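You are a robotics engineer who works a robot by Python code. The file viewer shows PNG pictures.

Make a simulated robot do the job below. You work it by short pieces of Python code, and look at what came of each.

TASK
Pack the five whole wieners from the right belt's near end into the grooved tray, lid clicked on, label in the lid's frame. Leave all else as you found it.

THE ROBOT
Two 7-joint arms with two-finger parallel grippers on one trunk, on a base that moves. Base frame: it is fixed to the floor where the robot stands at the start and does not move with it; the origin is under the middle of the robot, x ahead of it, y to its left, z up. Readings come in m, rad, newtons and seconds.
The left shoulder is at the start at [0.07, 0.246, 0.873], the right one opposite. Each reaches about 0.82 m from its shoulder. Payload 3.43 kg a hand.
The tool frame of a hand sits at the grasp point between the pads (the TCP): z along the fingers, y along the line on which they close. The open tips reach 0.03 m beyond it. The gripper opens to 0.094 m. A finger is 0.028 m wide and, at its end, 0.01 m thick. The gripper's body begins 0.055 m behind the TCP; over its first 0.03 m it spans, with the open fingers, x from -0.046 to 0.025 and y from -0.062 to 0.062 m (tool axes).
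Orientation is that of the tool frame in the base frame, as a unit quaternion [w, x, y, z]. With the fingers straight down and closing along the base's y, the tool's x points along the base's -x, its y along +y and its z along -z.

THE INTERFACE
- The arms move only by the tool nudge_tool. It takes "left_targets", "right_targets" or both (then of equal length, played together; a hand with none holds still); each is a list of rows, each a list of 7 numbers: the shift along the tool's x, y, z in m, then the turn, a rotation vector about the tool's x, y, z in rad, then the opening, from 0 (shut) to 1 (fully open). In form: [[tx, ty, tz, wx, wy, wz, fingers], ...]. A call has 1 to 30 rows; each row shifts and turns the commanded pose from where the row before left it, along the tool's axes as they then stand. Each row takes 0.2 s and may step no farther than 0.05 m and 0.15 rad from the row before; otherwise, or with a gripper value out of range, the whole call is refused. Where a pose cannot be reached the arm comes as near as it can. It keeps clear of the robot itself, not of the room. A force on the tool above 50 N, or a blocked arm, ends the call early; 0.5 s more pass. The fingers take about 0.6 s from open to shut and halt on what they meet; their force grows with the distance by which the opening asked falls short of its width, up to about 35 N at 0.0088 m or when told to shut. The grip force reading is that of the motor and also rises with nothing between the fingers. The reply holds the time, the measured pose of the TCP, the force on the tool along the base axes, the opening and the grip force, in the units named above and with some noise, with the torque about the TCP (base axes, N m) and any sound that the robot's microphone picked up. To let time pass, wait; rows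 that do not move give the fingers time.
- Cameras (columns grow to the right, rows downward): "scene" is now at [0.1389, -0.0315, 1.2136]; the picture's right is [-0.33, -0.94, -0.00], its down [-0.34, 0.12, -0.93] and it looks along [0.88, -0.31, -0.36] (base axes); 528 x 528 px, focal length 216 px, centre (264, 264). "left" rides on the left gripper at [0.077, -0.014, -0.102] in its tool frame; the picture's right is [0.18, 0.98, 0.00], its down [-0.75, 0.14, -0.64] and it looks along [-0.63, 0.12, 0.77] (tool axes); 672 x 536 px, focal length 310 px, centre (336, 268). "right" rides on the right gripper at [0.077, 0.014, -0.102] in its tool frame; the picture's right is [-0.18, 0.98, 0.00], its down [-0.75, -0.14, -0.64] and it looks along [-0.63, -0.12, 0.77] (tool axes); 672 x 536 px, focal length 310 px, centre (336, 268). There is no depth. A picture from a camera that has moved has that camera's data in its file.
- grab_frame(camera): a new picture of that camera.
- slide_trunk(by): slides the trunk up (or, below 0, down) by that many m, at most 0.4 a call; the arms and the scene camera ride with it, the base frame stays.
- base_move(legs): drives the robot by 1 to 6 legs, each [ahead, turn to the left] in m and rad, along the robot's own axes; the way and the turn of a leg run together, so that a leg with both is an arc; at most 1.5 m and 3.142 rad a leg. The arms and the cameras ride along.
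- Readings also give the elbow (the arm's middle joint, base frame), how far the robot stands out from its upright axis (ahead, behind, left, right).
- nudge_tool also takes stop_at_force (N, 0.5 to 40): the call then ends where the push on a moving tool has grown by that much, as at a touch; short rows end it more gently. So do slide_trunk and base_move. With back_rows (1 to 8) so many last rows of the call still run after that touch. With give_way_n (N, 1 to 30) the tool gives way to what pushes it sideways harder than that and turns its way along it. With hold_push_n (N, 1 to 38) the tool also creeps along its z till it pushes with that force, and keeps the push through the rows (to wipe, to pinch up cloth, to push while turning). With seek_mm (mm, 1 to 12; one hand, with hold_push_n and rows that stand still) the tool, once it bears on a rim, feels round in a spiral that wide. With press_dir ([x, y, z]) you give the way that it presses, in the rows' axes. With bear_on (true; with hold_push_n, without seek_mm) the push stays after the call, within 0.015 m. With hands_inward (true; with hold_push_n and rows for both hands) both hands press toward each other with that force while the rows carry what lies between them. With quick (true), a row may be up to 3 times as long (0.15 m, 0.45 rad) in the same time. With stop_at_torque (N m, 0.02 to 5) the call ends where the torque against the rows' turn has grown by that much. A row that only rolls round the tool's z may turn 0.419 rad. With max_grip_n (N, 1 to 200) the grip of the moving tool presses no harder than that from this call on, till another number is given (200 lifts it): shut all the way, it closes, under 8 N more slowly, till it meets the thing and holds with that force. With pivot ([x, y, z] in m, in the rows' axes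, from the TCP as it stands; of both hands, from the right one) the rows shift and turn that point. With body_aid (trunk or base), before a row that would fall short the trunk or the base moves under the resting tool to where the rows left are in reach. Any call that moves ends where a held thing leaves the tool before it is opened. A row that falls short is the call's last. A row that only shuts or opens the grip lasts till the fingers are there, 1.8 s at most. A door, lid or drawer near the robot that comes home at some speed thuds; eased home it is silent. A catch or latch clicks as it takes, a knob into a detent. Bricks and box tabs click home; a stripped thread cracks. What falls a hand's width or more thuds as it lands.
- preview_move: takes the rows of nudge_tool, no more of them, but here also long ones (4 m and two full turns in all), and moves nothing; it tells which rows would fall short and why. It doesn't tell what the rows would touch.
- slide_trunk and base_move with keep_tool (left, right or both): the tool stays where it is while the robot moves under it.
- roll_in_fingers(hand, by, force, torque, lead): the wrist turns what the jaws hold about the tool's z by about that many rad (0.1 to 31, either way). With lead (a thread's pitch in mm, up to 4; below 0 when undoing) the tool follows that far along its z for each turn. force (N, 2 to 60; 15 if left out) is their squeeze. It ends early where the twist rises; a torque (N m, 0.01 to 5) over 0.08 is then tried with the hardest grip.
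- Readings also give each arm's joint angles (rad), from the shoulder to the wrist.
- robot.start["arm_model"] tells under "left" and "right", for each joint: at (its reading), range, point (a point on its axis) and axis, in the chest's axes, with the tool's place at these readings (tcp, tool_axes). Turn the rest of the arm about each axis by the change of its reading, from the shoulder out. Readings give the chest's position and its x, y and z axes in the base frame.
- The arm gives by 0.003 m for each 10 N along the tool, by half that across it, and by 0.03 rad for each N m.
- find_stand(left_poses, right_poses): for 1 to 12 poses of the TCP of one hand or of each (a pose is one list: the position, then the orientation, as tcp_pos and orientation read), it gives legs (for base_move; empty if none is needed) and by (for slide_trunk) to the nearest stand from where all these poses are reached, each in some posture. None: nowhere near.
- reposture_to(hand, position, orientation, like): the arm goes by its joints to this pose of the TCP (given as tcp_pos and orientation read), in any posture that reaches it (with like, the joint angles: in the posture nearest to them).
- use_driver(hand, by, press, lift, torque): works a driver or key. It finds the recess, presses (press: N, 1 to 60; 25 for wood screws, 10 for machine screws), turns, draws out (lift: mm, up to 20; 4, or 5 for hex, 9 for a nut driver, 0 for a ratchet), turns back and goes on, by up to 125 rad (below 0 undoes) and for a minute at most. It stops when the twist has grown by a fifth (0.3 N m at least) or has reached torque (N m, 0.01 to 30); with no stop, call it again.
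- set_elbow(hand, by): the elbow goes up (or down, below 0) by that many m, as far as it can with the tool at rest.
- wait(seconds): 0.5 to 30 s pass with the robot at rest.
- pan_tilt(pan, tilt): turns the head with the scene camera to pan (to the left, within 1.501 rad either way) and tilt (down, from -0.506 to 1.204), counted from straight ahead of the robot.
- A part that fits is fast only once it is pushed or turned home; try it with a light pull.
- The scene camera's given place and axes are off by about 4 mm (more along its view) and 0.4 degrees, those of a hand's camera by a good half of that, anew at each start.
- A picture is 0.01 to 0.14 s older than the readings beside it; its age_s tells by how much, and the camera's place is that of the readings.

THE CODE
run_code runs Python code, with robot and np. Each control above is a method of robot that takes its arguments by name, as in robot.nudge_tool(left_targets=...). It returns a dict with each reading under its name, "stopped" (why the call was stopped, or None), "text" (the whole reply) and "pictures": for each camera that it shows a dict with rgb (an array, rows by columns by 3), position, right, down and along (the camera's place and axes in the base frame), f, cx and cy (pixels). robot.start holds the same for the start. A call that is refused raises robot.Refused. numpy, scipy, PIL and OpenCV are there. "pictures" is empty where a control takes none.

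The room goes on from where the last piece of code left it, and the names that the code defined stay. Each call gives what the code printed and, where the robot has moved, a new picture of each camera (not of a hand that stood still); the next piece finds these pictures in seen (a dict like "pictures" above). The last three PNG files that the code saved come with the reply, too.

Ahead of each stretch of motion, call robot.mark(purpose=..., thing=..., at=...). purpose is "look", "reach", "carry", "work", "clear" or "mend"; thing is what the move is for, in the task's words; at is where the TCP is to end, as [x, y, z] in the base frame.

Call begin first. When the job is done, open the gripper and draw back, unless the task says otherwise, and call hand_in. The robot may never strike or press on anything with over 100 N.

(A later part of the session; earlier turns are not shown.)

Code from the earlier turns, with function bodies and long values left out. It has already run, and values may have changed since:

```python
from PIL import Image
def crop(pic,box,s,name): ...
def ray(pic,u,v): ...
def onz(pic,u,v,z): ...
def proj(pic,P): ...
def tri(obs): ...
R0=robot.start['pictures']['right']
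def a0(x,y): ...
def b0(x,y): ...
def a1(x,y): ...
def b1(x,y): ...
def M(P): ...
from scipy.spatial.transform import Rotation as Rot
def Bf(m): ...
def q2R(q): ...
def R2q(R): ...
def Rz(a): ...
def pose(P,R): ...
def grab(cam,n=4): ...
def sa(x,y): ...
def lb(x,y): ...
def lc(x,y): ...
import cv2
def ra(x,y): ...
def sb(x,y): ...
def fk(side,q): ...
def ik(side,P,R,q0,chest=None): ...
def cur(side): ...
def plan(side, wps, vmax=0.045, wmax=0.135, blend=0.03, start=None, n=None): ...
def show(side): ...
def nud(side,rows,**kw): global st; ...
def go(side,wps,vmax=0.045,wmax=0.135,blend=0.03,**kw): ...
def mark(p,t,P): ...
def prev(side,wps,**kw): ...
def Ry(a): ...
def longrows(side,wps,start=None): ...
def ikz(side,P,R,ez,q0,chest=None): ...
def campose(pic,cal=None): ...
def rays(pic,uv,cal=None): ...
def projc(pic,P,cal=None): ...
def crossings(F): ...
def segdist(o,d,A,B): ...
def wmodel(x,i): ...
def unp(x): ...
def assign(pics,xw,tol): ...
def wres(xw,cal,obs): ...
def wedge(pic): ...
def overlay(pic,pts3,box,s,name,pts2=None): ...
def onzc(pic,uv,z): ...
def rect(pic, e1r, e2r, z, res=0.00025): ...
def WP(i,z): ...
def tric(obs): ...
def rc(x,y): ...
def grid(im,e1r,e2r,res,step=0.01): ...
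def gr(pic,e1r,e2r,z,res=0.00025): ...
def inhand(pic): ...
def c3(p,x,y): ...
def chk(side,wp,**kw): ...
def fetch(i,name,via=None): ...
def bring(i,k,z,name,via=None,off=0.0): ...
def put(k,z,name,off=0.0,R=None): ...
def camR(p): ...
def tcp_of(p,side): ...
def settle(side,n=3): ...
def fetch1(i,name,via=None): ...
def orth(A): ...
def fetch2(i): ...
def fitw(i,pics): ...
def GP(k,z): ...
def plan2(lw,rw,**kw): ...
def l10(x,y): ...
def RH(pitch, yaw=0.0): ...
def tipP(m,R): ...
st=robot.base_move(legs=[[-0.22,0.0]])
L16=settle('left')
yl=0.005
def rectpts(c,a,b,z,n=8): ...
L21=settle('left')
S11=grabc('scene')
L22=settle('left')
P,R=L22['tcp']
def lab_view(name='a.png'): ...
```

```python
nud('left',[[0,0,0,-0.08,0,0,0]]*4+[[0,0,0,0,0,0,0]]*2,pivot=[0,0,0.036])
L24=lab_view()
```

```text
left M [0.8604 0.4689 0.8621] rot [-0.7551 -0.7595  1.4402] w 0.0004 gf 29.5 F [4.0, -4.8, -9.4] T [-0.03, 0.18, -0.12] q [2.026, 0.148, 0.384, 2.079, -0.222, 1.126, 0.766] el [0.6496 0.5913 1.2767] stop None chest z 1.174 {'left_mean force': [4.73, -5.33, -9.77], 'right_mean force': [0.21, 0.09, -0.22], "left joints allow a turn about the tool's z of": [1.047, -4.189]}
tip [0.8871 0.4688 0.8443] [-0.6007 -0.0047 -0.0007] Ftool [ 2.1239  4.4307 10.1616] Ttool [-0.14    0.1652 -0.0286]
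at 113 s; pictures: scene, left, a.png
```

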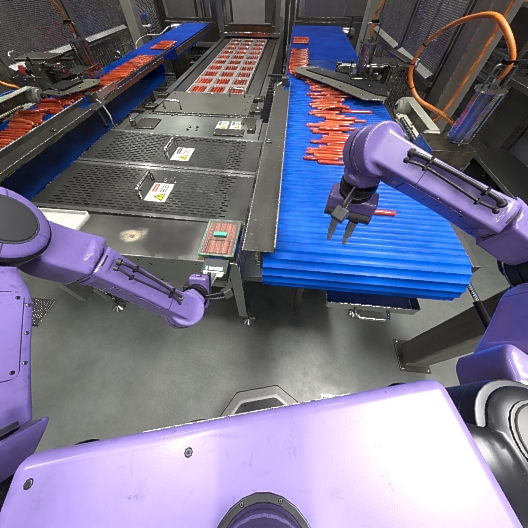

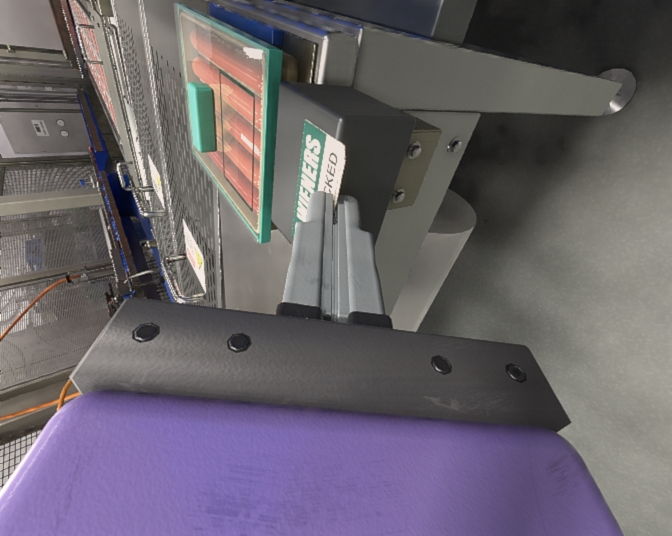

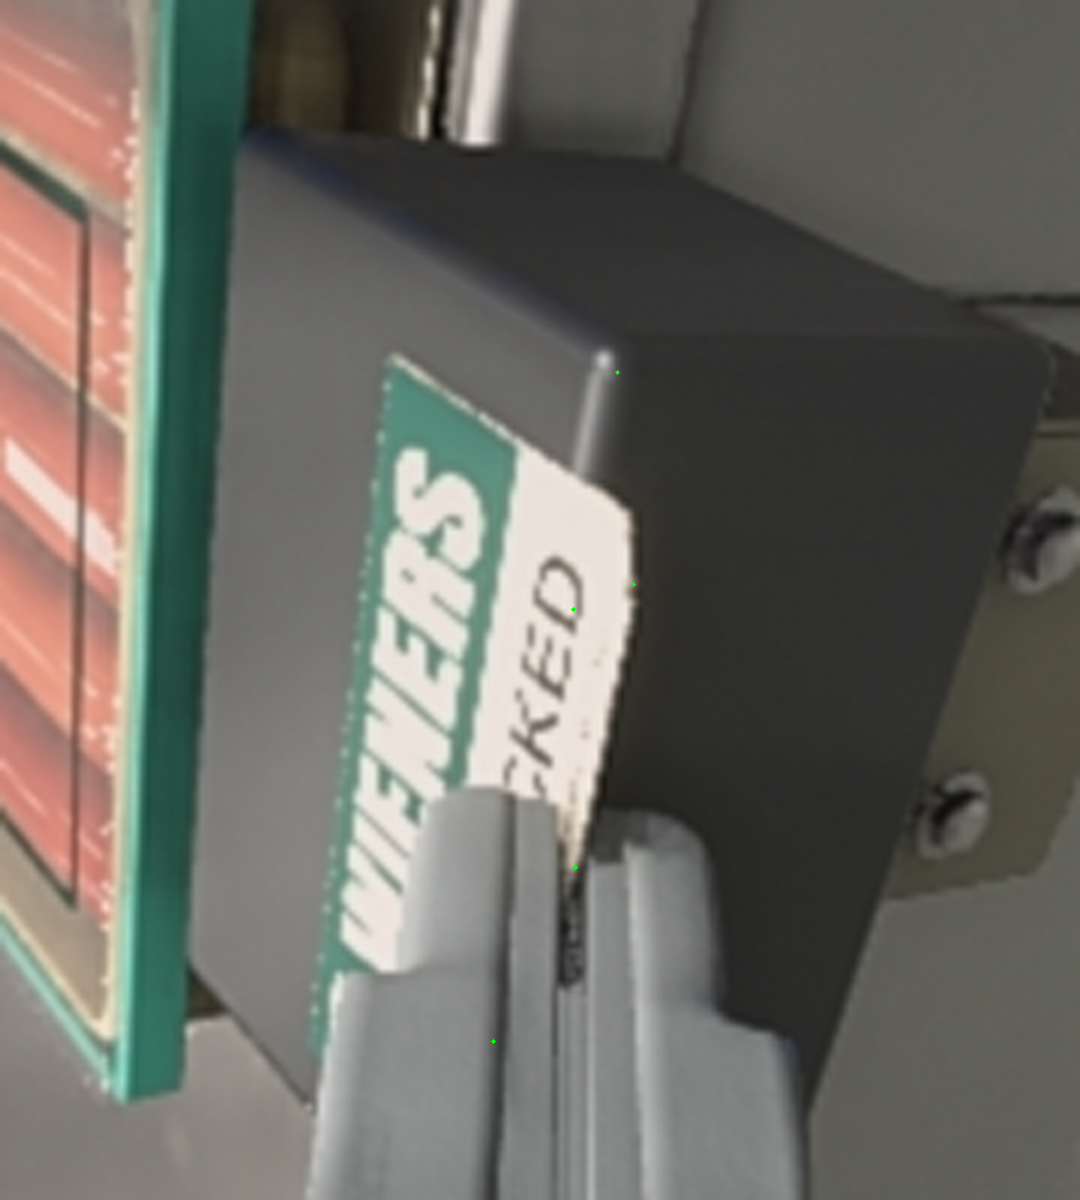

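```python
rows=[[0.0001,0,0,-0.095,0,0,0]]*4+[[0,0,0,0,0,0,0]]*2
nud('left',rows,pivot=[0,0,0.036])
L25=lab_view()
```

```text
left M [0.8701 0.4685 0.8707] rot [-0.4668 -0.4656  1.5269] w 0.0004 gf 30.1 F [4.5, -5.3, -6.8] T [-0.09, -0.01, -0.03] q [2.213, 0.049, 0.37, 1.974, 0.499, 0.469, 0.637] el [0.6373 0.5584 1.3281] stop None chest z 1.174 {'left_mean force': [3.58, -4.96, -6.71], 'right_mean force': [-0.3, 0.11, 0.31], "left joints allow a turn about the tool's z of": [1.396, -4.538]}
tip [0.8888 0.4699 0.8464] [-0.975  -0.0029 -0.0011] Ftool [ 2.2876 -1.62    9.3125] Ttool [ 0.0543  0.0768 -0.0159]
at 114 s; pictures: scene, left, a.png
```

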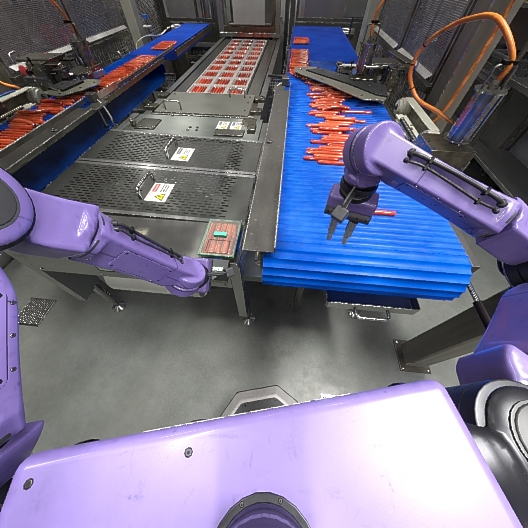

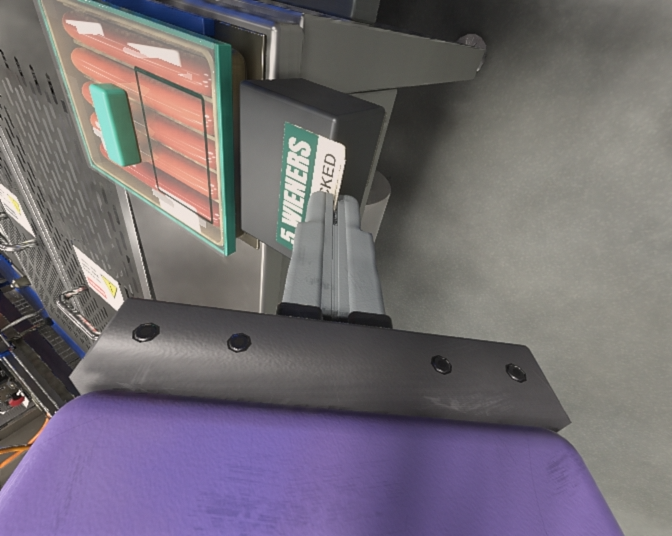

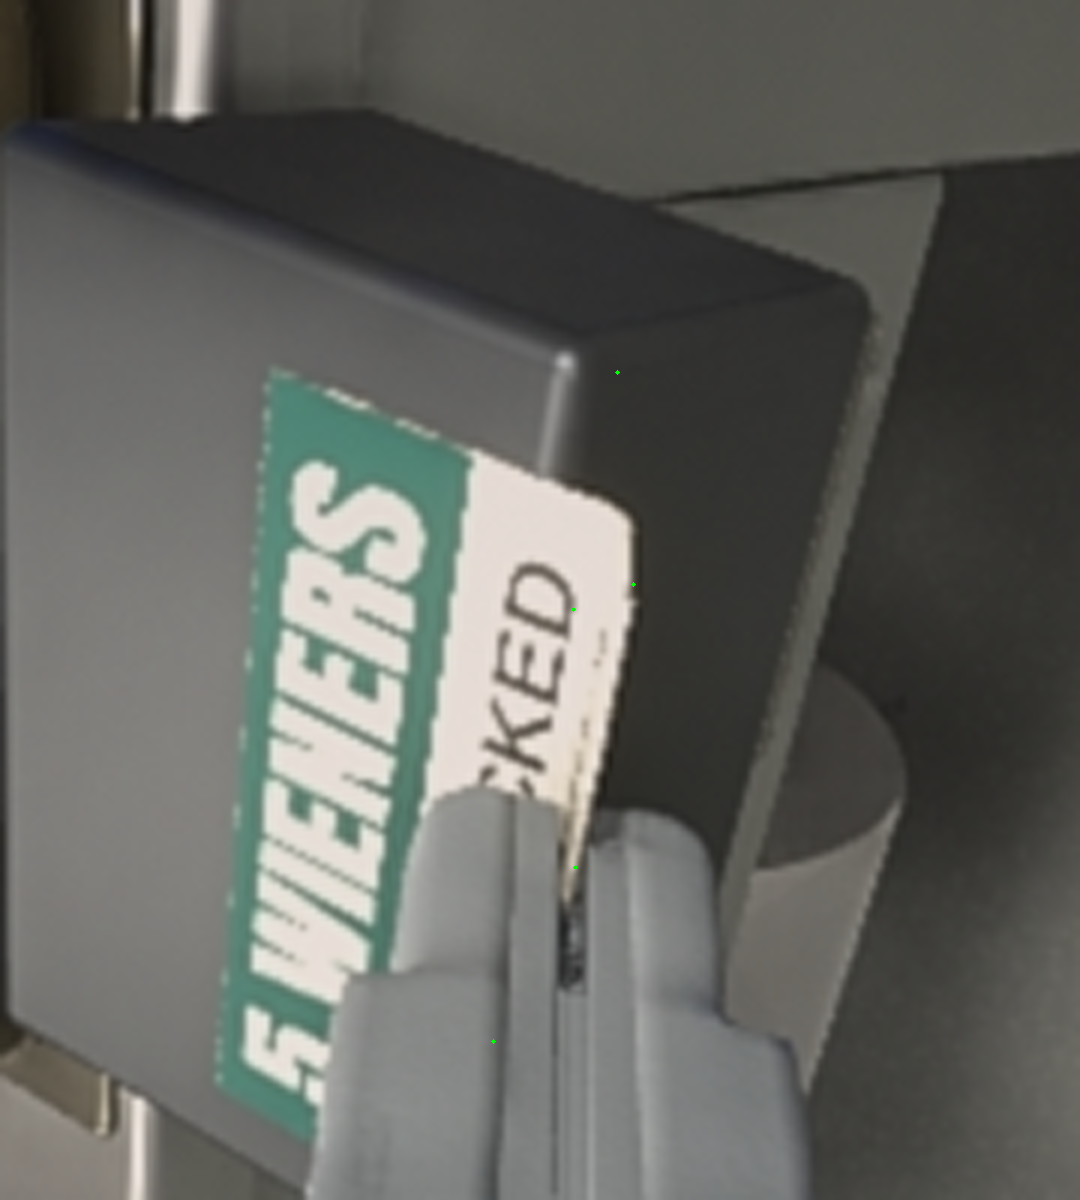

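```python
nud('left',[[0.0001,-0.0001,-0.0011,0,0,0,0]]*4+[[0,0,0,0,0,0,0]]*2)
L26=lab_view()
```

```text
left M [0.8702 0.4686 0.8709] rot [-0.4644 -0.4647  1.5244] w 0.0004 gf 29.5 F [7.6, -5.3, -15.3] T [-0.11, 0.15, -0.1] q [2.218, 0.047, 0.37, 1.979, 0.504, 0.468, 0.635] el [0.6347 0.5585 1.324 ] stop None chest z 1.1736 {'left_mean force': [7.7, -5.31, -15.61], 'right_mean force': [0.1, 0.27, -0.09], "left joints allow a turn about the tool's z of": [1.396, -4.538]}
tip [0.8881 0.4702 0.8464] [-0.9808 -0.0016 -0.001 ] Ftool [ 0.6992  0.8355 17.8537] Ttool [-0.0733  0.1977 -0.012 ]
at 115 s; pictures: scene, a.png
```

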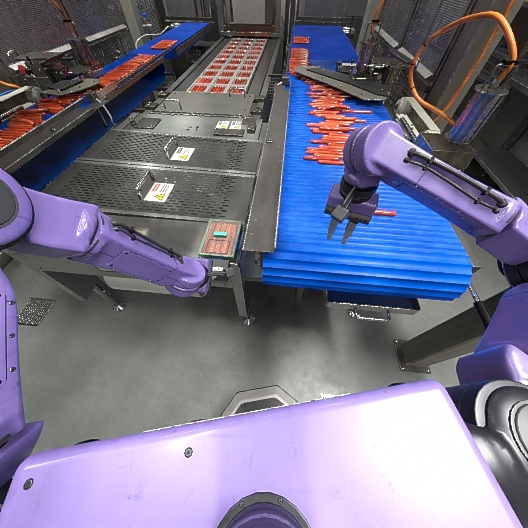

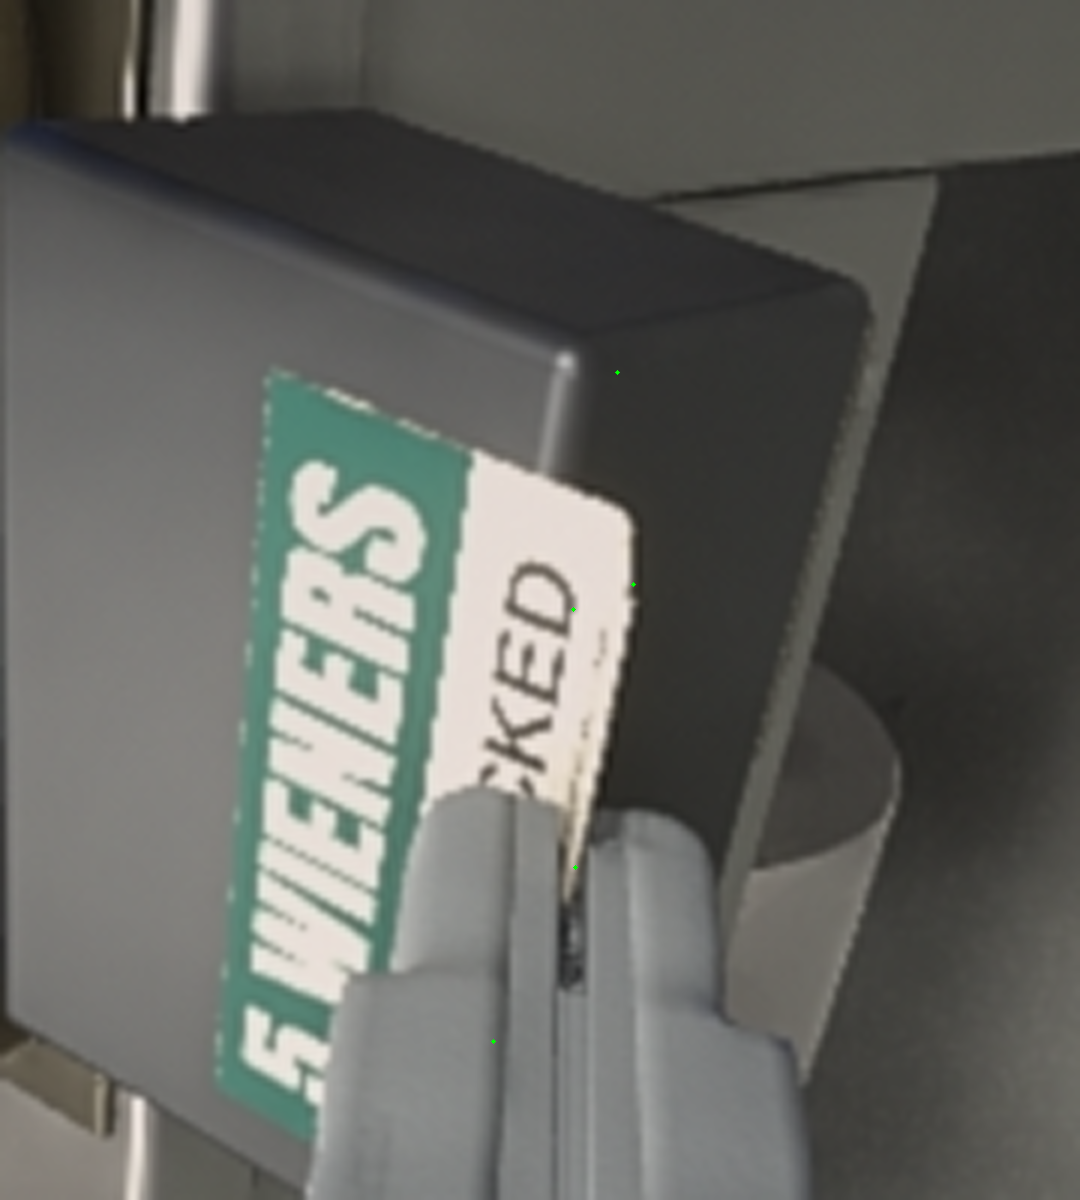

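```python
nud('left',[[0,0,-0.0014,0,0,0,0]]*4+[[0,0,0,0,0,0,0]]*2)
L27=lab_view()
```

```text
left M [0.8702 0.4687 0.8711] rot [-0.4596 -0.4631  1.5259] w 0.0004 gf 29.4 F [12.6, -8.7, -25.1] T [-0.04, 0.08, 0.01] q [2.224, 0.047, 0.372, 1.986, 0.506, 0.468, 0.635] el [0.6348 0.5581 1.3312] stop None chest z 1.1736 {'left_mean force': [12.22, -8.36, -24.85], 'right_mean force': [0.1, 0.36, -0.02], "left joints allow a turn about the tool's z of": [1.396, -4.712]}
tip [0.888  0.4702 0.8465] [-0.9834 -0.0011 -0.0011] Ftool [ 1.0727  1.197  29.3577] Ttool [-0.0485  0.057  -0.05  ]
at 117 s; pictures: scene, a.png
```

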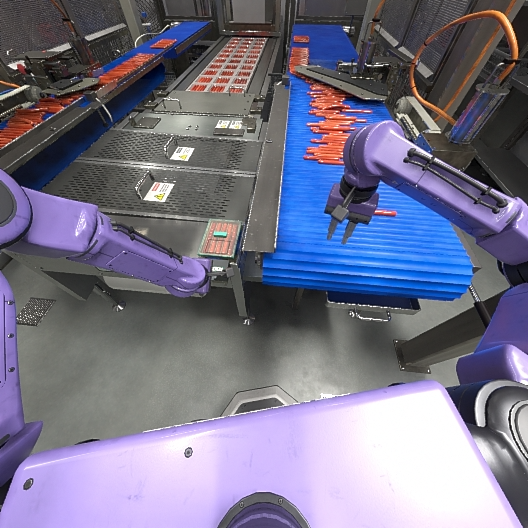

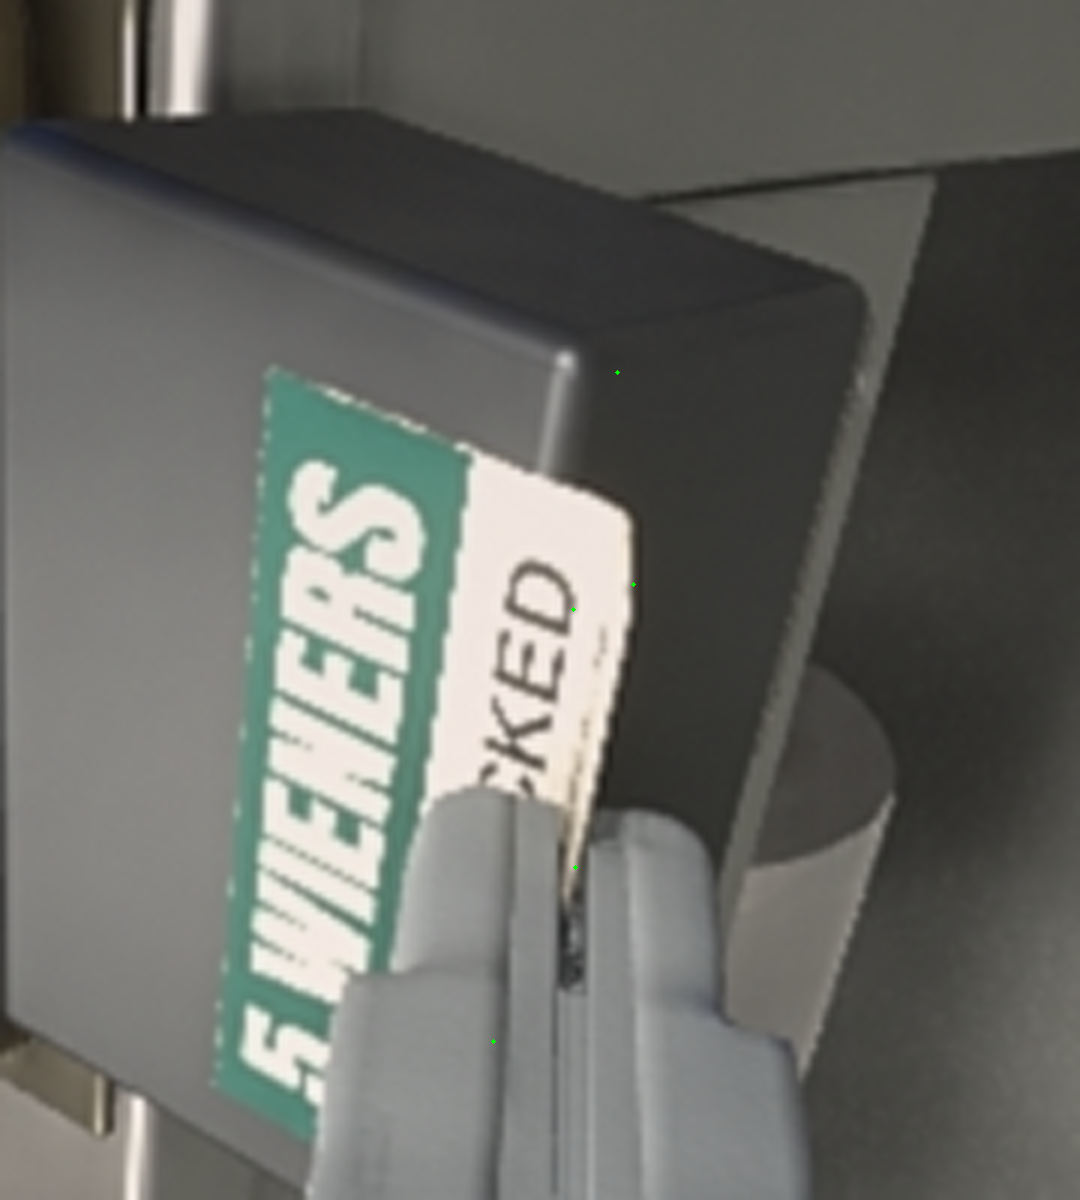

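```python
mark("mend","label, pinched anew nearer the dispenser",tipP([0.897,0.470,0.841],RH(0,yl)))
rows=[[0,0,0.007,0,0,0,0],[0,0.0002,0.0065,0.05,0,0,0]]+[[0,0,0,0.125,0,0,0]]*7+[[0,0,0,0.05,0,0,0]]
nud('left',rows,pivot=[0,0,0.0365])
L28=lab_view()
```

```text
left M [0.8538 0.4687 0.8398] rot [-1.2086 -1.2134  1.2104] w 0.0004 gf 29.5 F [1.9, -0.9, -2.3] T [-0.07, 0.15, -0.23] q [1.651, -0.112, 0.187, 1.827, -0.867, 2.138, 0.632] el [0.6834 0.5305 1.1708] stop None chest z 1.1753 {"left joints allow a turn about the tool's z of": [3.84, -2.793]}
tip [0.8858 0.4686 0.841 ] [ 0.0028 -0.0013  0.0008] Ftool [-0.1898  2.3061  2.0871] Ttool [-0.0933  0.2297 -0.1372]
at 119 s; pictures: scene, right, left, a.png
```

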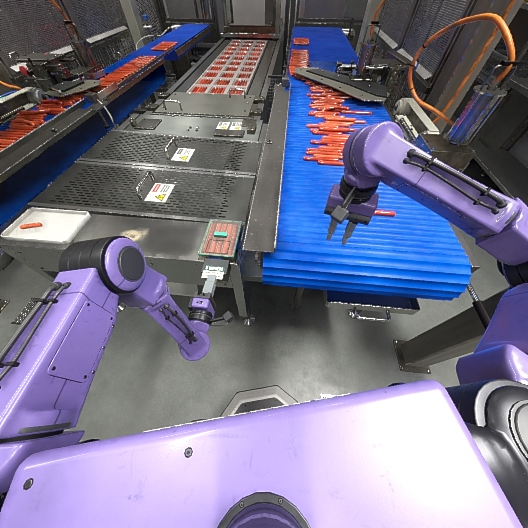

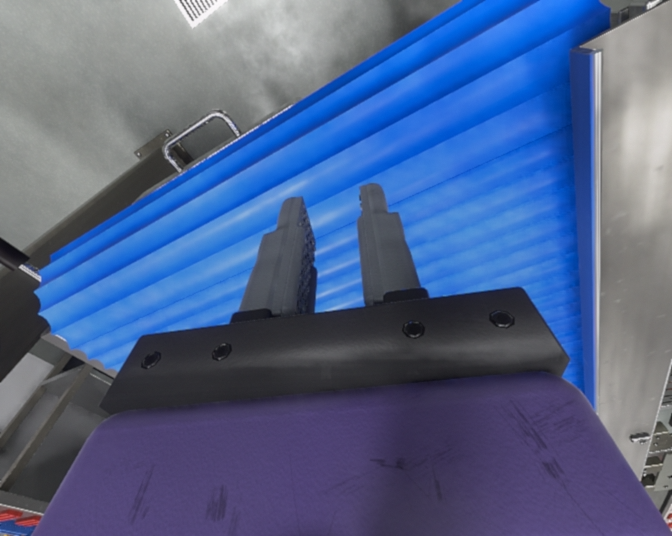

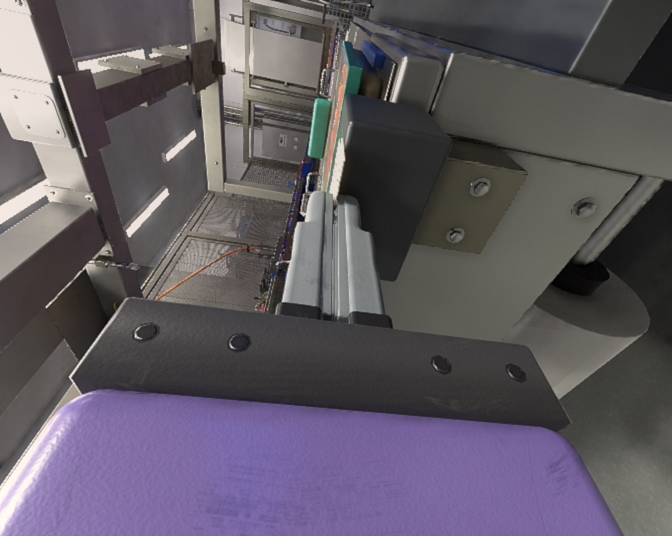

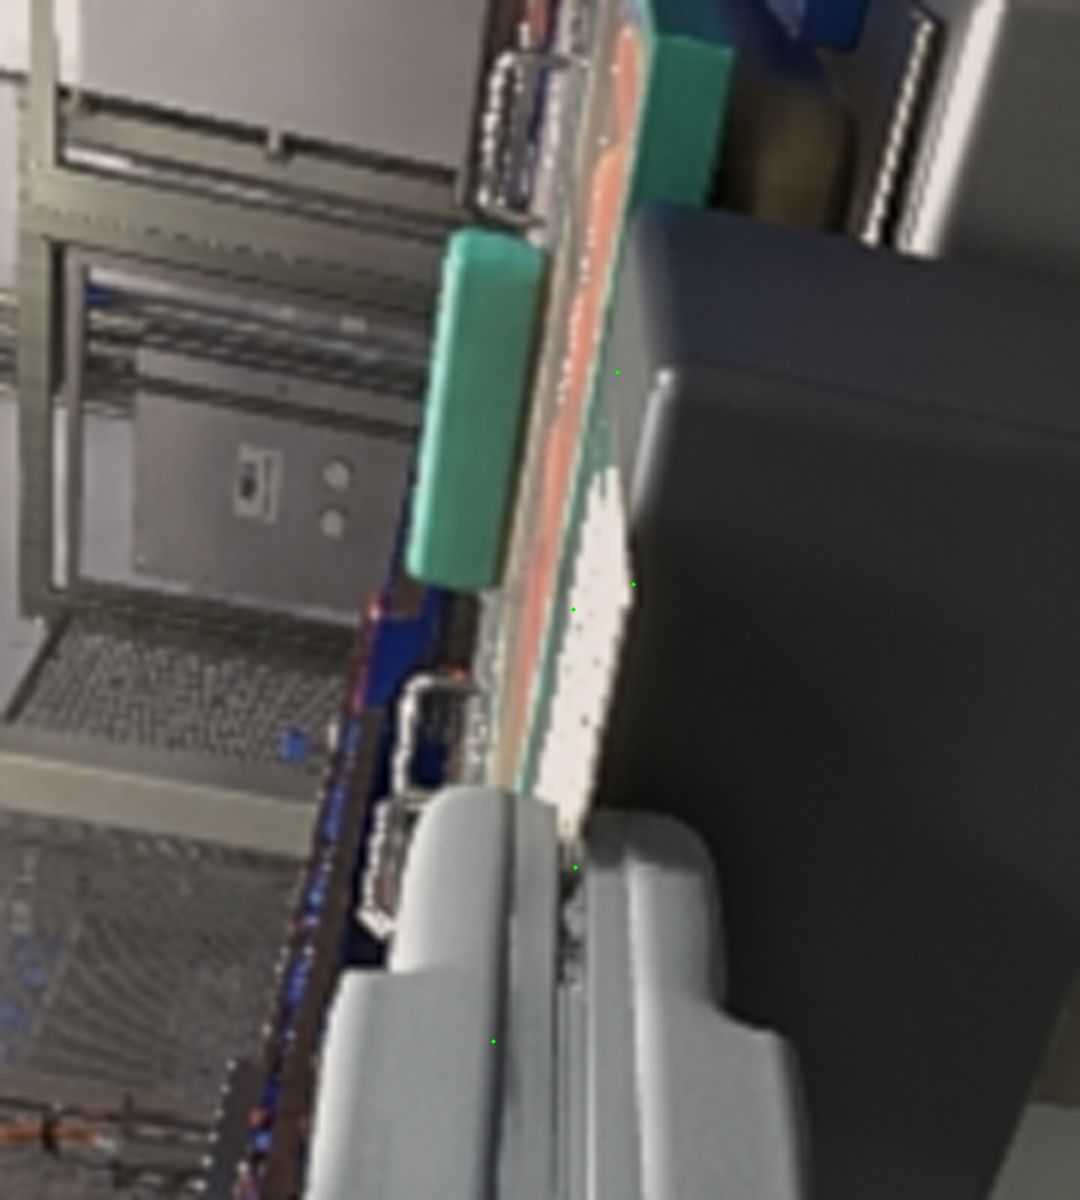

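```python
nud('left',[[0,0,0,0,0,0,0.15],[0,0.0003,0.006,0,0,0,0.15],[0,0.0002,0.004,0,0,0,0.15],[0,0,0.002,0,0,0,0.15]])
L29=lab_view('b.png')
assert np.linalg.norm(st['left_wrist_force'])<5
nud('left',[[0,0,0,0,0,0,0.0]],max_grip_n=200)
L30=lab_view('c.png')
mark("work","label, drawn off its dispenser",tipP([0.885,0.470,0.844],RH(0,yl)))
nud('left',[[0,-0.0005,-0.002,0,0,0,0]]*5,stop_at_force=12)
L31=lab_view()
```

```text
left M [0.865  0.4694 0.8405] rot [-1.1997 -1.2156  1.2175] w 0.0145 gf 0.0 F [-0.6, 0.0, 0.6] T [-0.02, 0.03, 0.0] q [1.653, -0.094, 0.204, 1.799, -0.841, 2.075, 0.653] el [0.6837 0.5355 1.1684] stop None chest z 1.1752 {"left joints allow a turn about the tool's z of": [3.84, -2.618]}
tip [0.896  0.469  0.8404] [-0.005  -0.006   0.0006] Ftool [ 0.3024 -0.5976 -0.521 ] Ttool [-0.0158  0.0002 -0.0324]
left M [0.8652 0.4693 0.8409] rot [-1.1995 -1.2154  1.2196] w 0.0004 gf 33.2 F [-0.2, 0.1, 0.1] T [-0.05, 0.02, -0.04] q [1.655, -0.093, 0.204, 1.801, -0.84, 2.073, 0.653] el [0.6833 0.5338 1.1698] stop None chest z 1.1752 {'left_mean force': [-0.1, -0.17, -0.18], 'right_mean force': [-0.03, -0.05, -0.17], "left joints allow a turn about the tool's z of": [3.84, -2.618]}
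tip [0.8962 0.4689 0.8407] [-0.0061 -0.0058 -0.0005] Ftool [ 0.0147 -0.0986 -0.2237] Ttool [ 0.008   0.0403 -0.053 ]
left M [0.8652 0.4693 0.841 ] rot [-1.1986 -1.2102  1.2204] w 0.0005 gf 33.9 F [3.2, -1.9, -0.3] T [-0.03, 0.05, 0.01] q [1.658, -0.093, 0.204, 1.806, -0.841, 2.077, 0.653] el [0.6819 0.5334 1.1682] stop stopped in row 5 (left hand): the force on the tool changed by as much as was asked; the commanded pose now lies on the row's line, as far along as the tool got chest z 1.1757 {"left joints allow a turn about the tool's z of": [3.84, -2.618], 'stopped in row 5 (left hand)': "the force on the tool changed by as much as was asked; the commanded pose now lies on the row's line, as far along as the tool got"}
tip [0.896  0.4712 0.8415] [-0.008  -0.0059 -0.0002] Ftool [0.025  0.2704 3.7237] Ttool [-0.028  -0.0096 -0.0512]
at 123 s; pictures: scene, left, b.png, c.png, a.png
```

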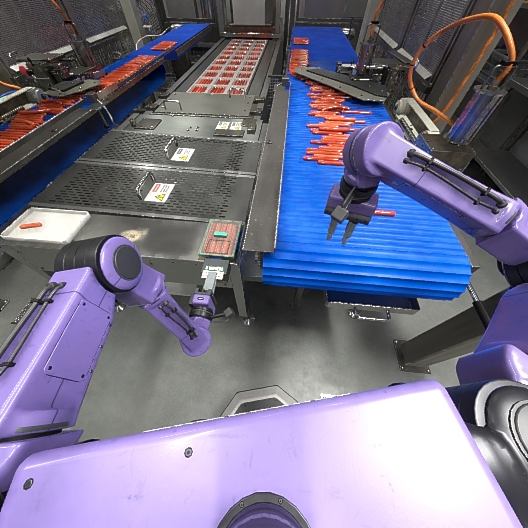

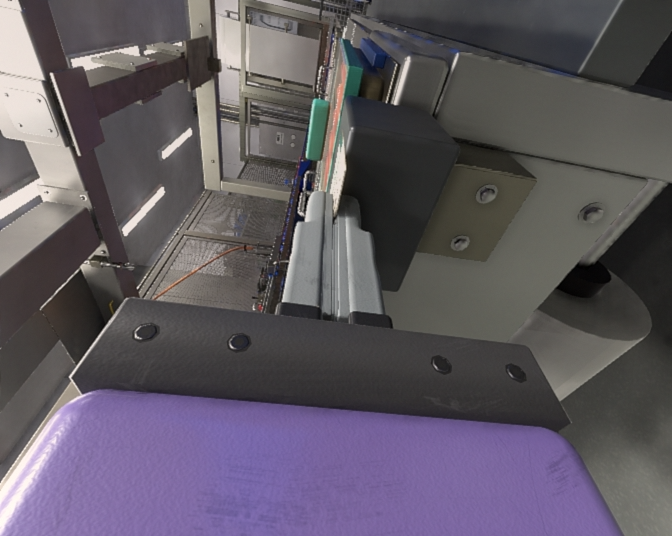

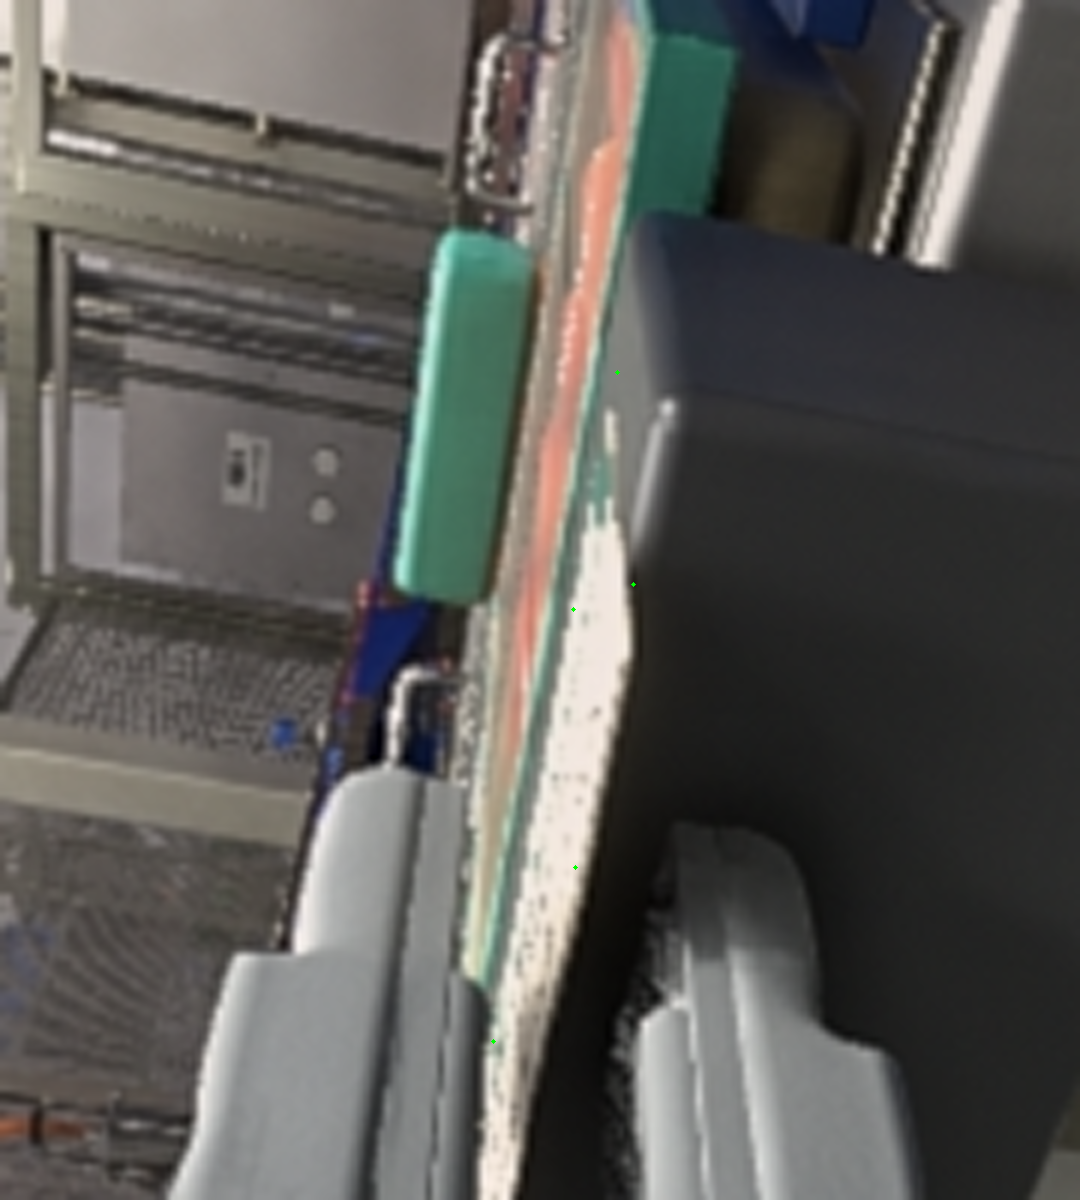

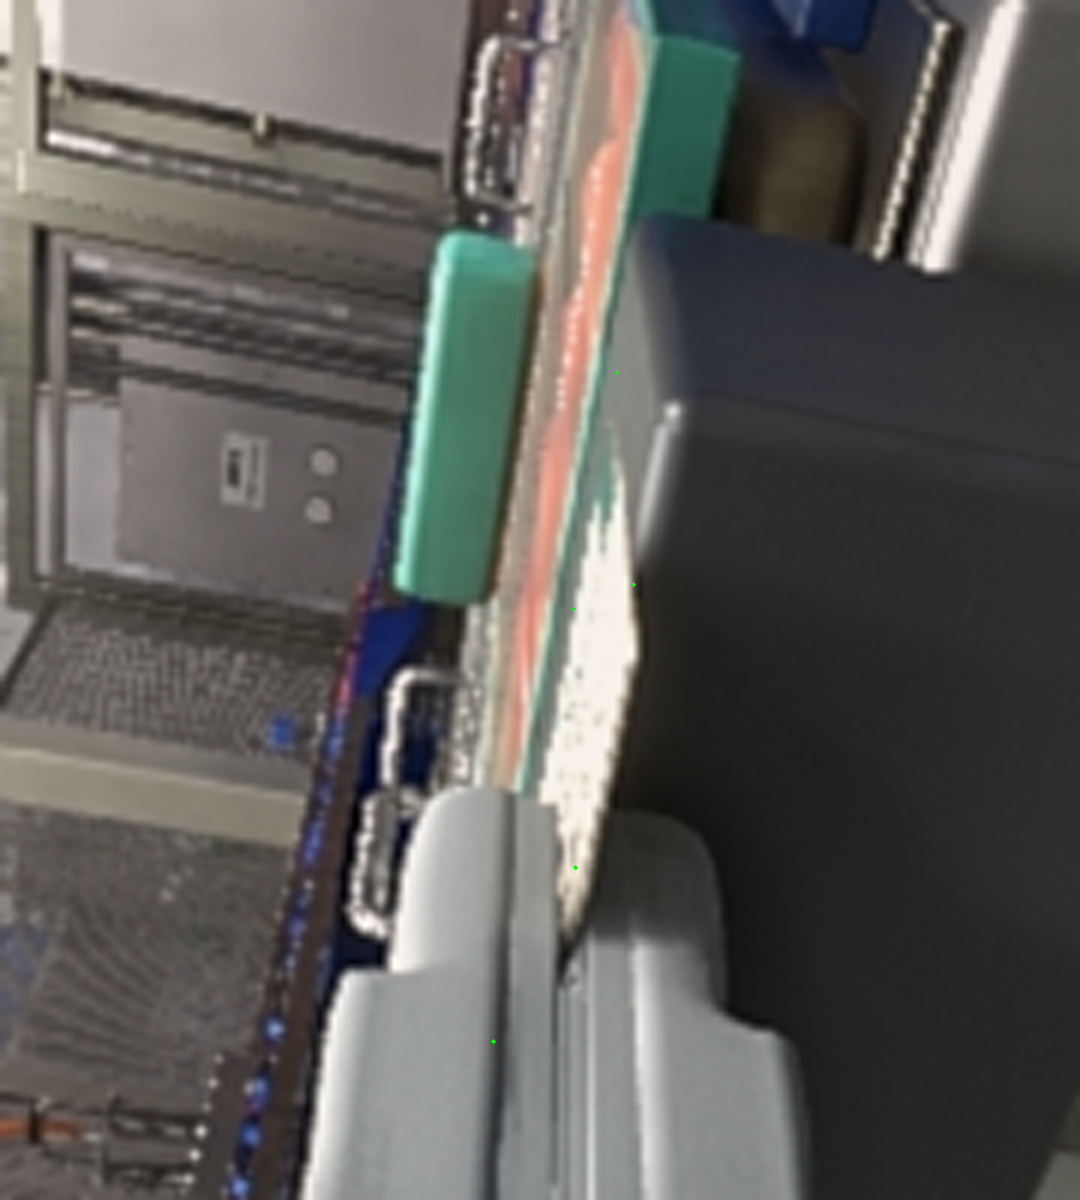

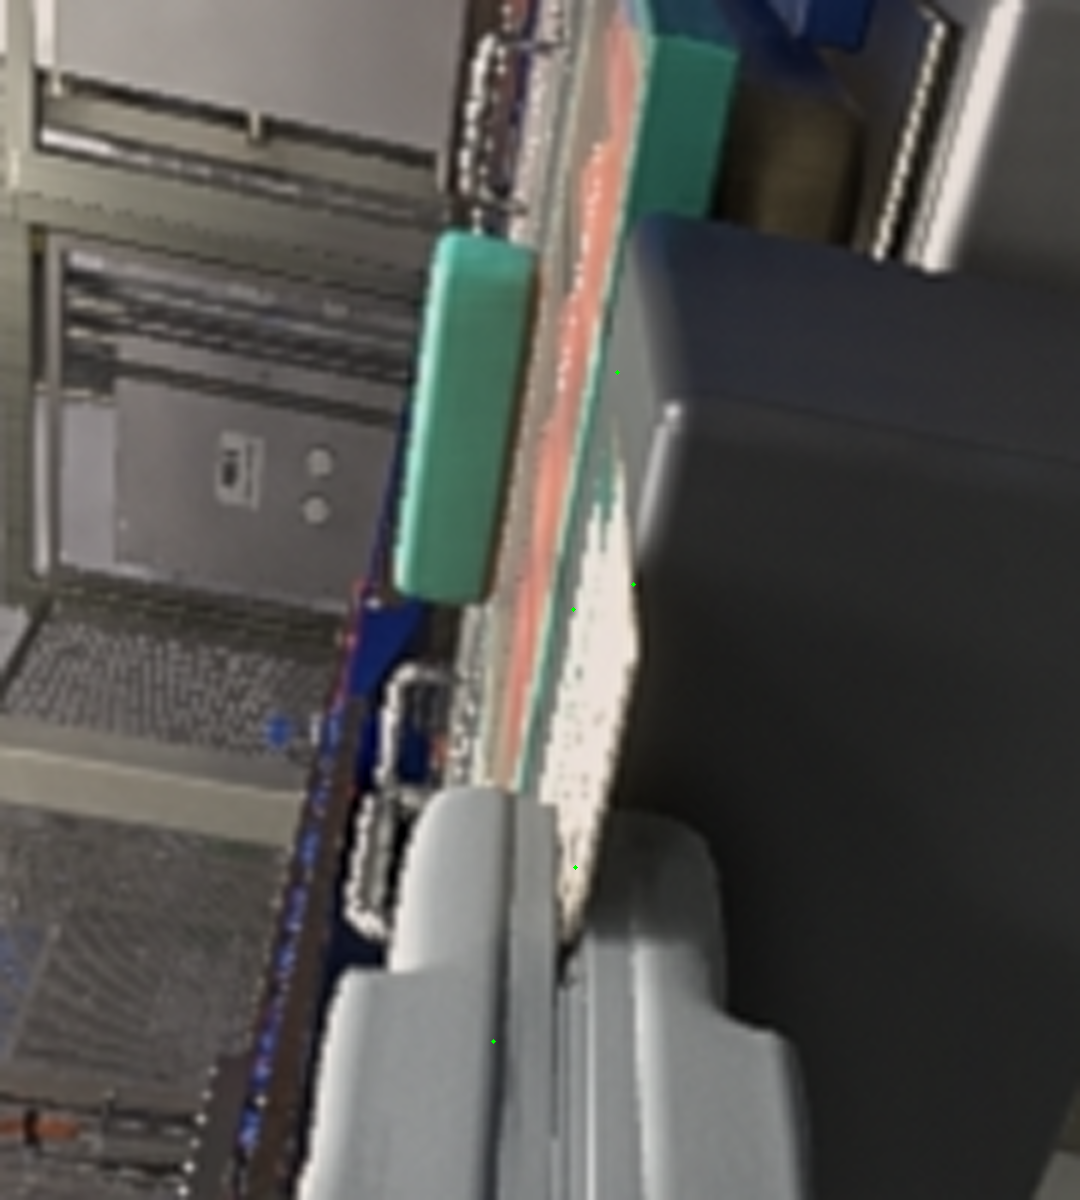

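```python
def shift(a,b,box):
    A=a['rgb'][box[1]:box[3],box[0]:box[2]].astype(np.float32).mean(2);B=b['rgb'][box[1]-4:box[3]+4,box[0]-4:box[2]+4].astype(np.float32).mean(2)
    w=np.array([[1,0,4],[0,1,4]],np.float32)
    c,w=cv2.findTransformECC(A,B,w,cv2.MOTION_TRANSLATION,(3,100,1e-6),None,3);return w[:,2]-4
for p in (L26,L27):
    print([(n,shift(L25,p,b)) for n,b in dict(labFar=(278,116,305,160),labFarL=(272,215,292,250),labMid=(314,136,336,185),tab=(336,140,352,175),dispCorner=(327,112,342,130),dispFar=(236,74,256,95),dispBot=(372,98,392,120),finger=(335,190,365,230)).items()])
ims=[]
for p in (L25,L27):
    ims.append(cv2.resize(p['rgb'][105:185,275:360],None,fx=10,fy=10,interpolation=cv2.INTER_CUBIC))
Image.fromarray(np.hstack(ims)).save('a.png')
crop(L16,(180,30,360,230),6,'b.png')
```

```text
[('labFar', array([-0.039 , -0.0564], dtype=float32)), ('labFarL', array([-0.112 , -0.0188], dtype=float32)), ('labMid', array([ 0.0959, -0.0745], dtype=float32)), ('tab', array([ 0.0402, -0.1417], dtype=float32)), ('dispCorner', array([ 0.0621, -0.0869], dtype=float32)), ('dispFar', array([-0.3403,  0.024 ], dtype=float32)), ('dispBot', array([-0.7138, -0.3866], dtype=float32)), ('finger', array([ 0.0342, -0.0076], dtype=float32))]
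[('labFar', array([-0.1618, -0.1877], dtype=float32)), ('labFarL', array([-0.1768, -0.1376], dtype=float32)), ('labMid', array([ 0.059 , -0.2164], dtype=float32)), ('tab', array([-0.0076, -0.2844], dtype=float32)), ('dispCorner', array([ 0.0156, -0.2253], dtype=float32)), ('dispFar', array([-0.5842, -0.1771], dtype=float32)), ('dispBot', array([-1.1716, -0.6743], dtype=float32)), ('finger', array([-0.016, -0.128], dtype=float32))]
at 123 s; pictures: a.png, b.png
```

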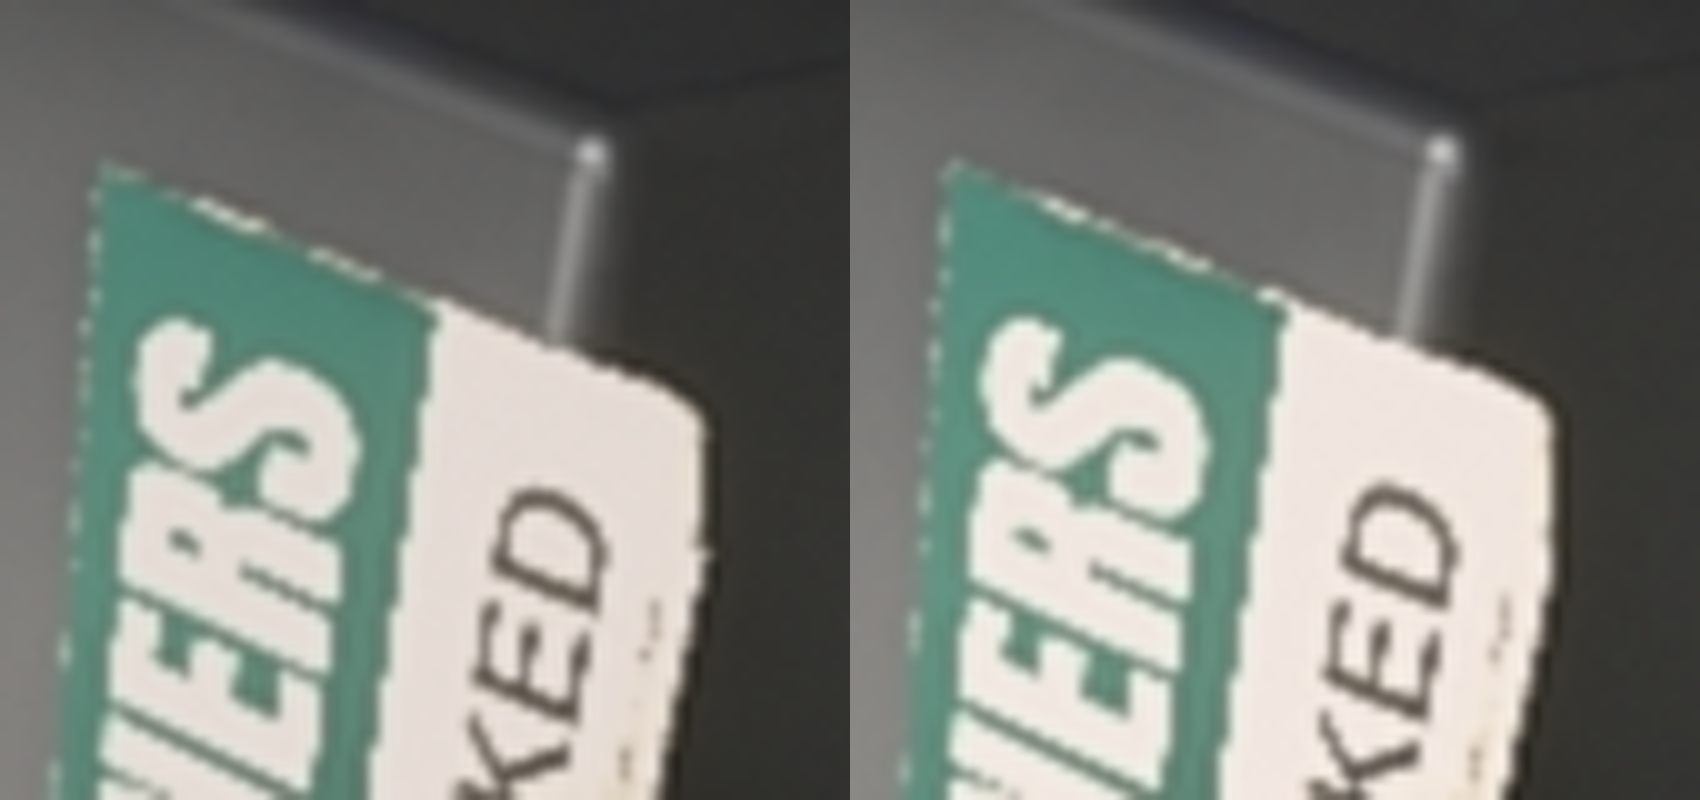

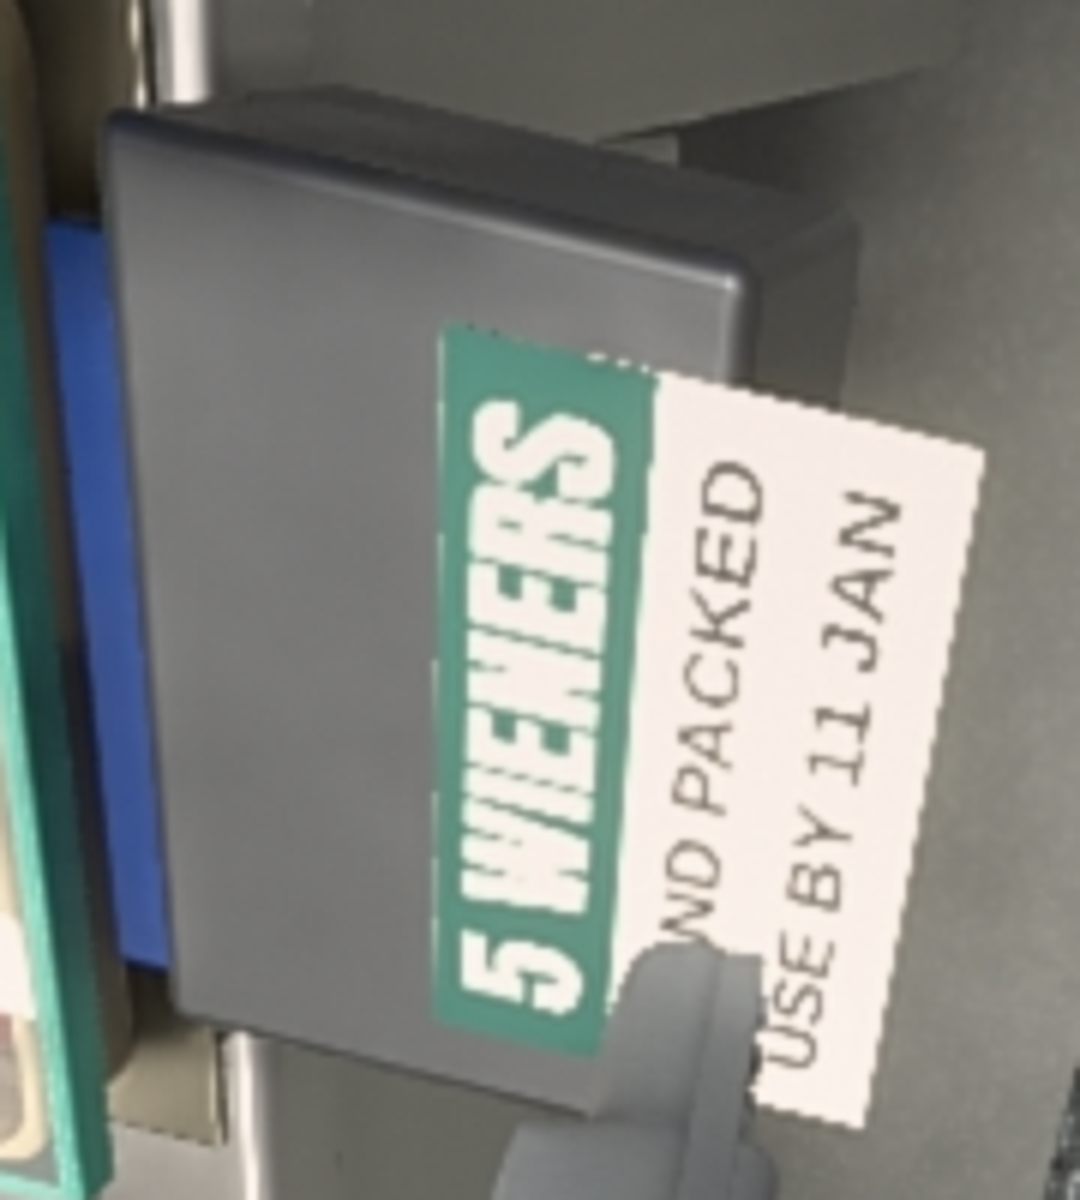

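```python
mark("work","label, lifted off its dispenser",tipP([0.896,0.470,0.846],RH(0,yl)))
nud('left',[[0,-0.0012,0.0002,0,0,0,0]]*4+[[0,0,0,0,0,0,0]]*3)
L32=lab_view()
```

```text
left M [0.8644 0.4685 0.8418] rot [-1.1889 -1.2043  1.226 ] w 0.0005 gf 34.1 F [3.5, -2.6, -11.4] T [0.11, 0.28, -0.01] q [1.667, -0.089, 0.209, 1.819, -0.833, 2.063, 0.654] el [0.6819 0.5364 1.1723] stop None chest z 1.1765 {'left_mean force': [3.52, -2.67, -10.53], 'right_mean force': [0.15, -0.11, -0.05], "left joints allow a turn about the tool's z of": [3.84, -2.793]}
tip [0.896  0.4695 0.8411] [-0.0201 -0.0054  0.0009] Ftool [ 0.487  11.31    4.5625] Ttool [-0.2972  0.0112 -0.0463]
at 124 s; pictures: scene, a.png
```

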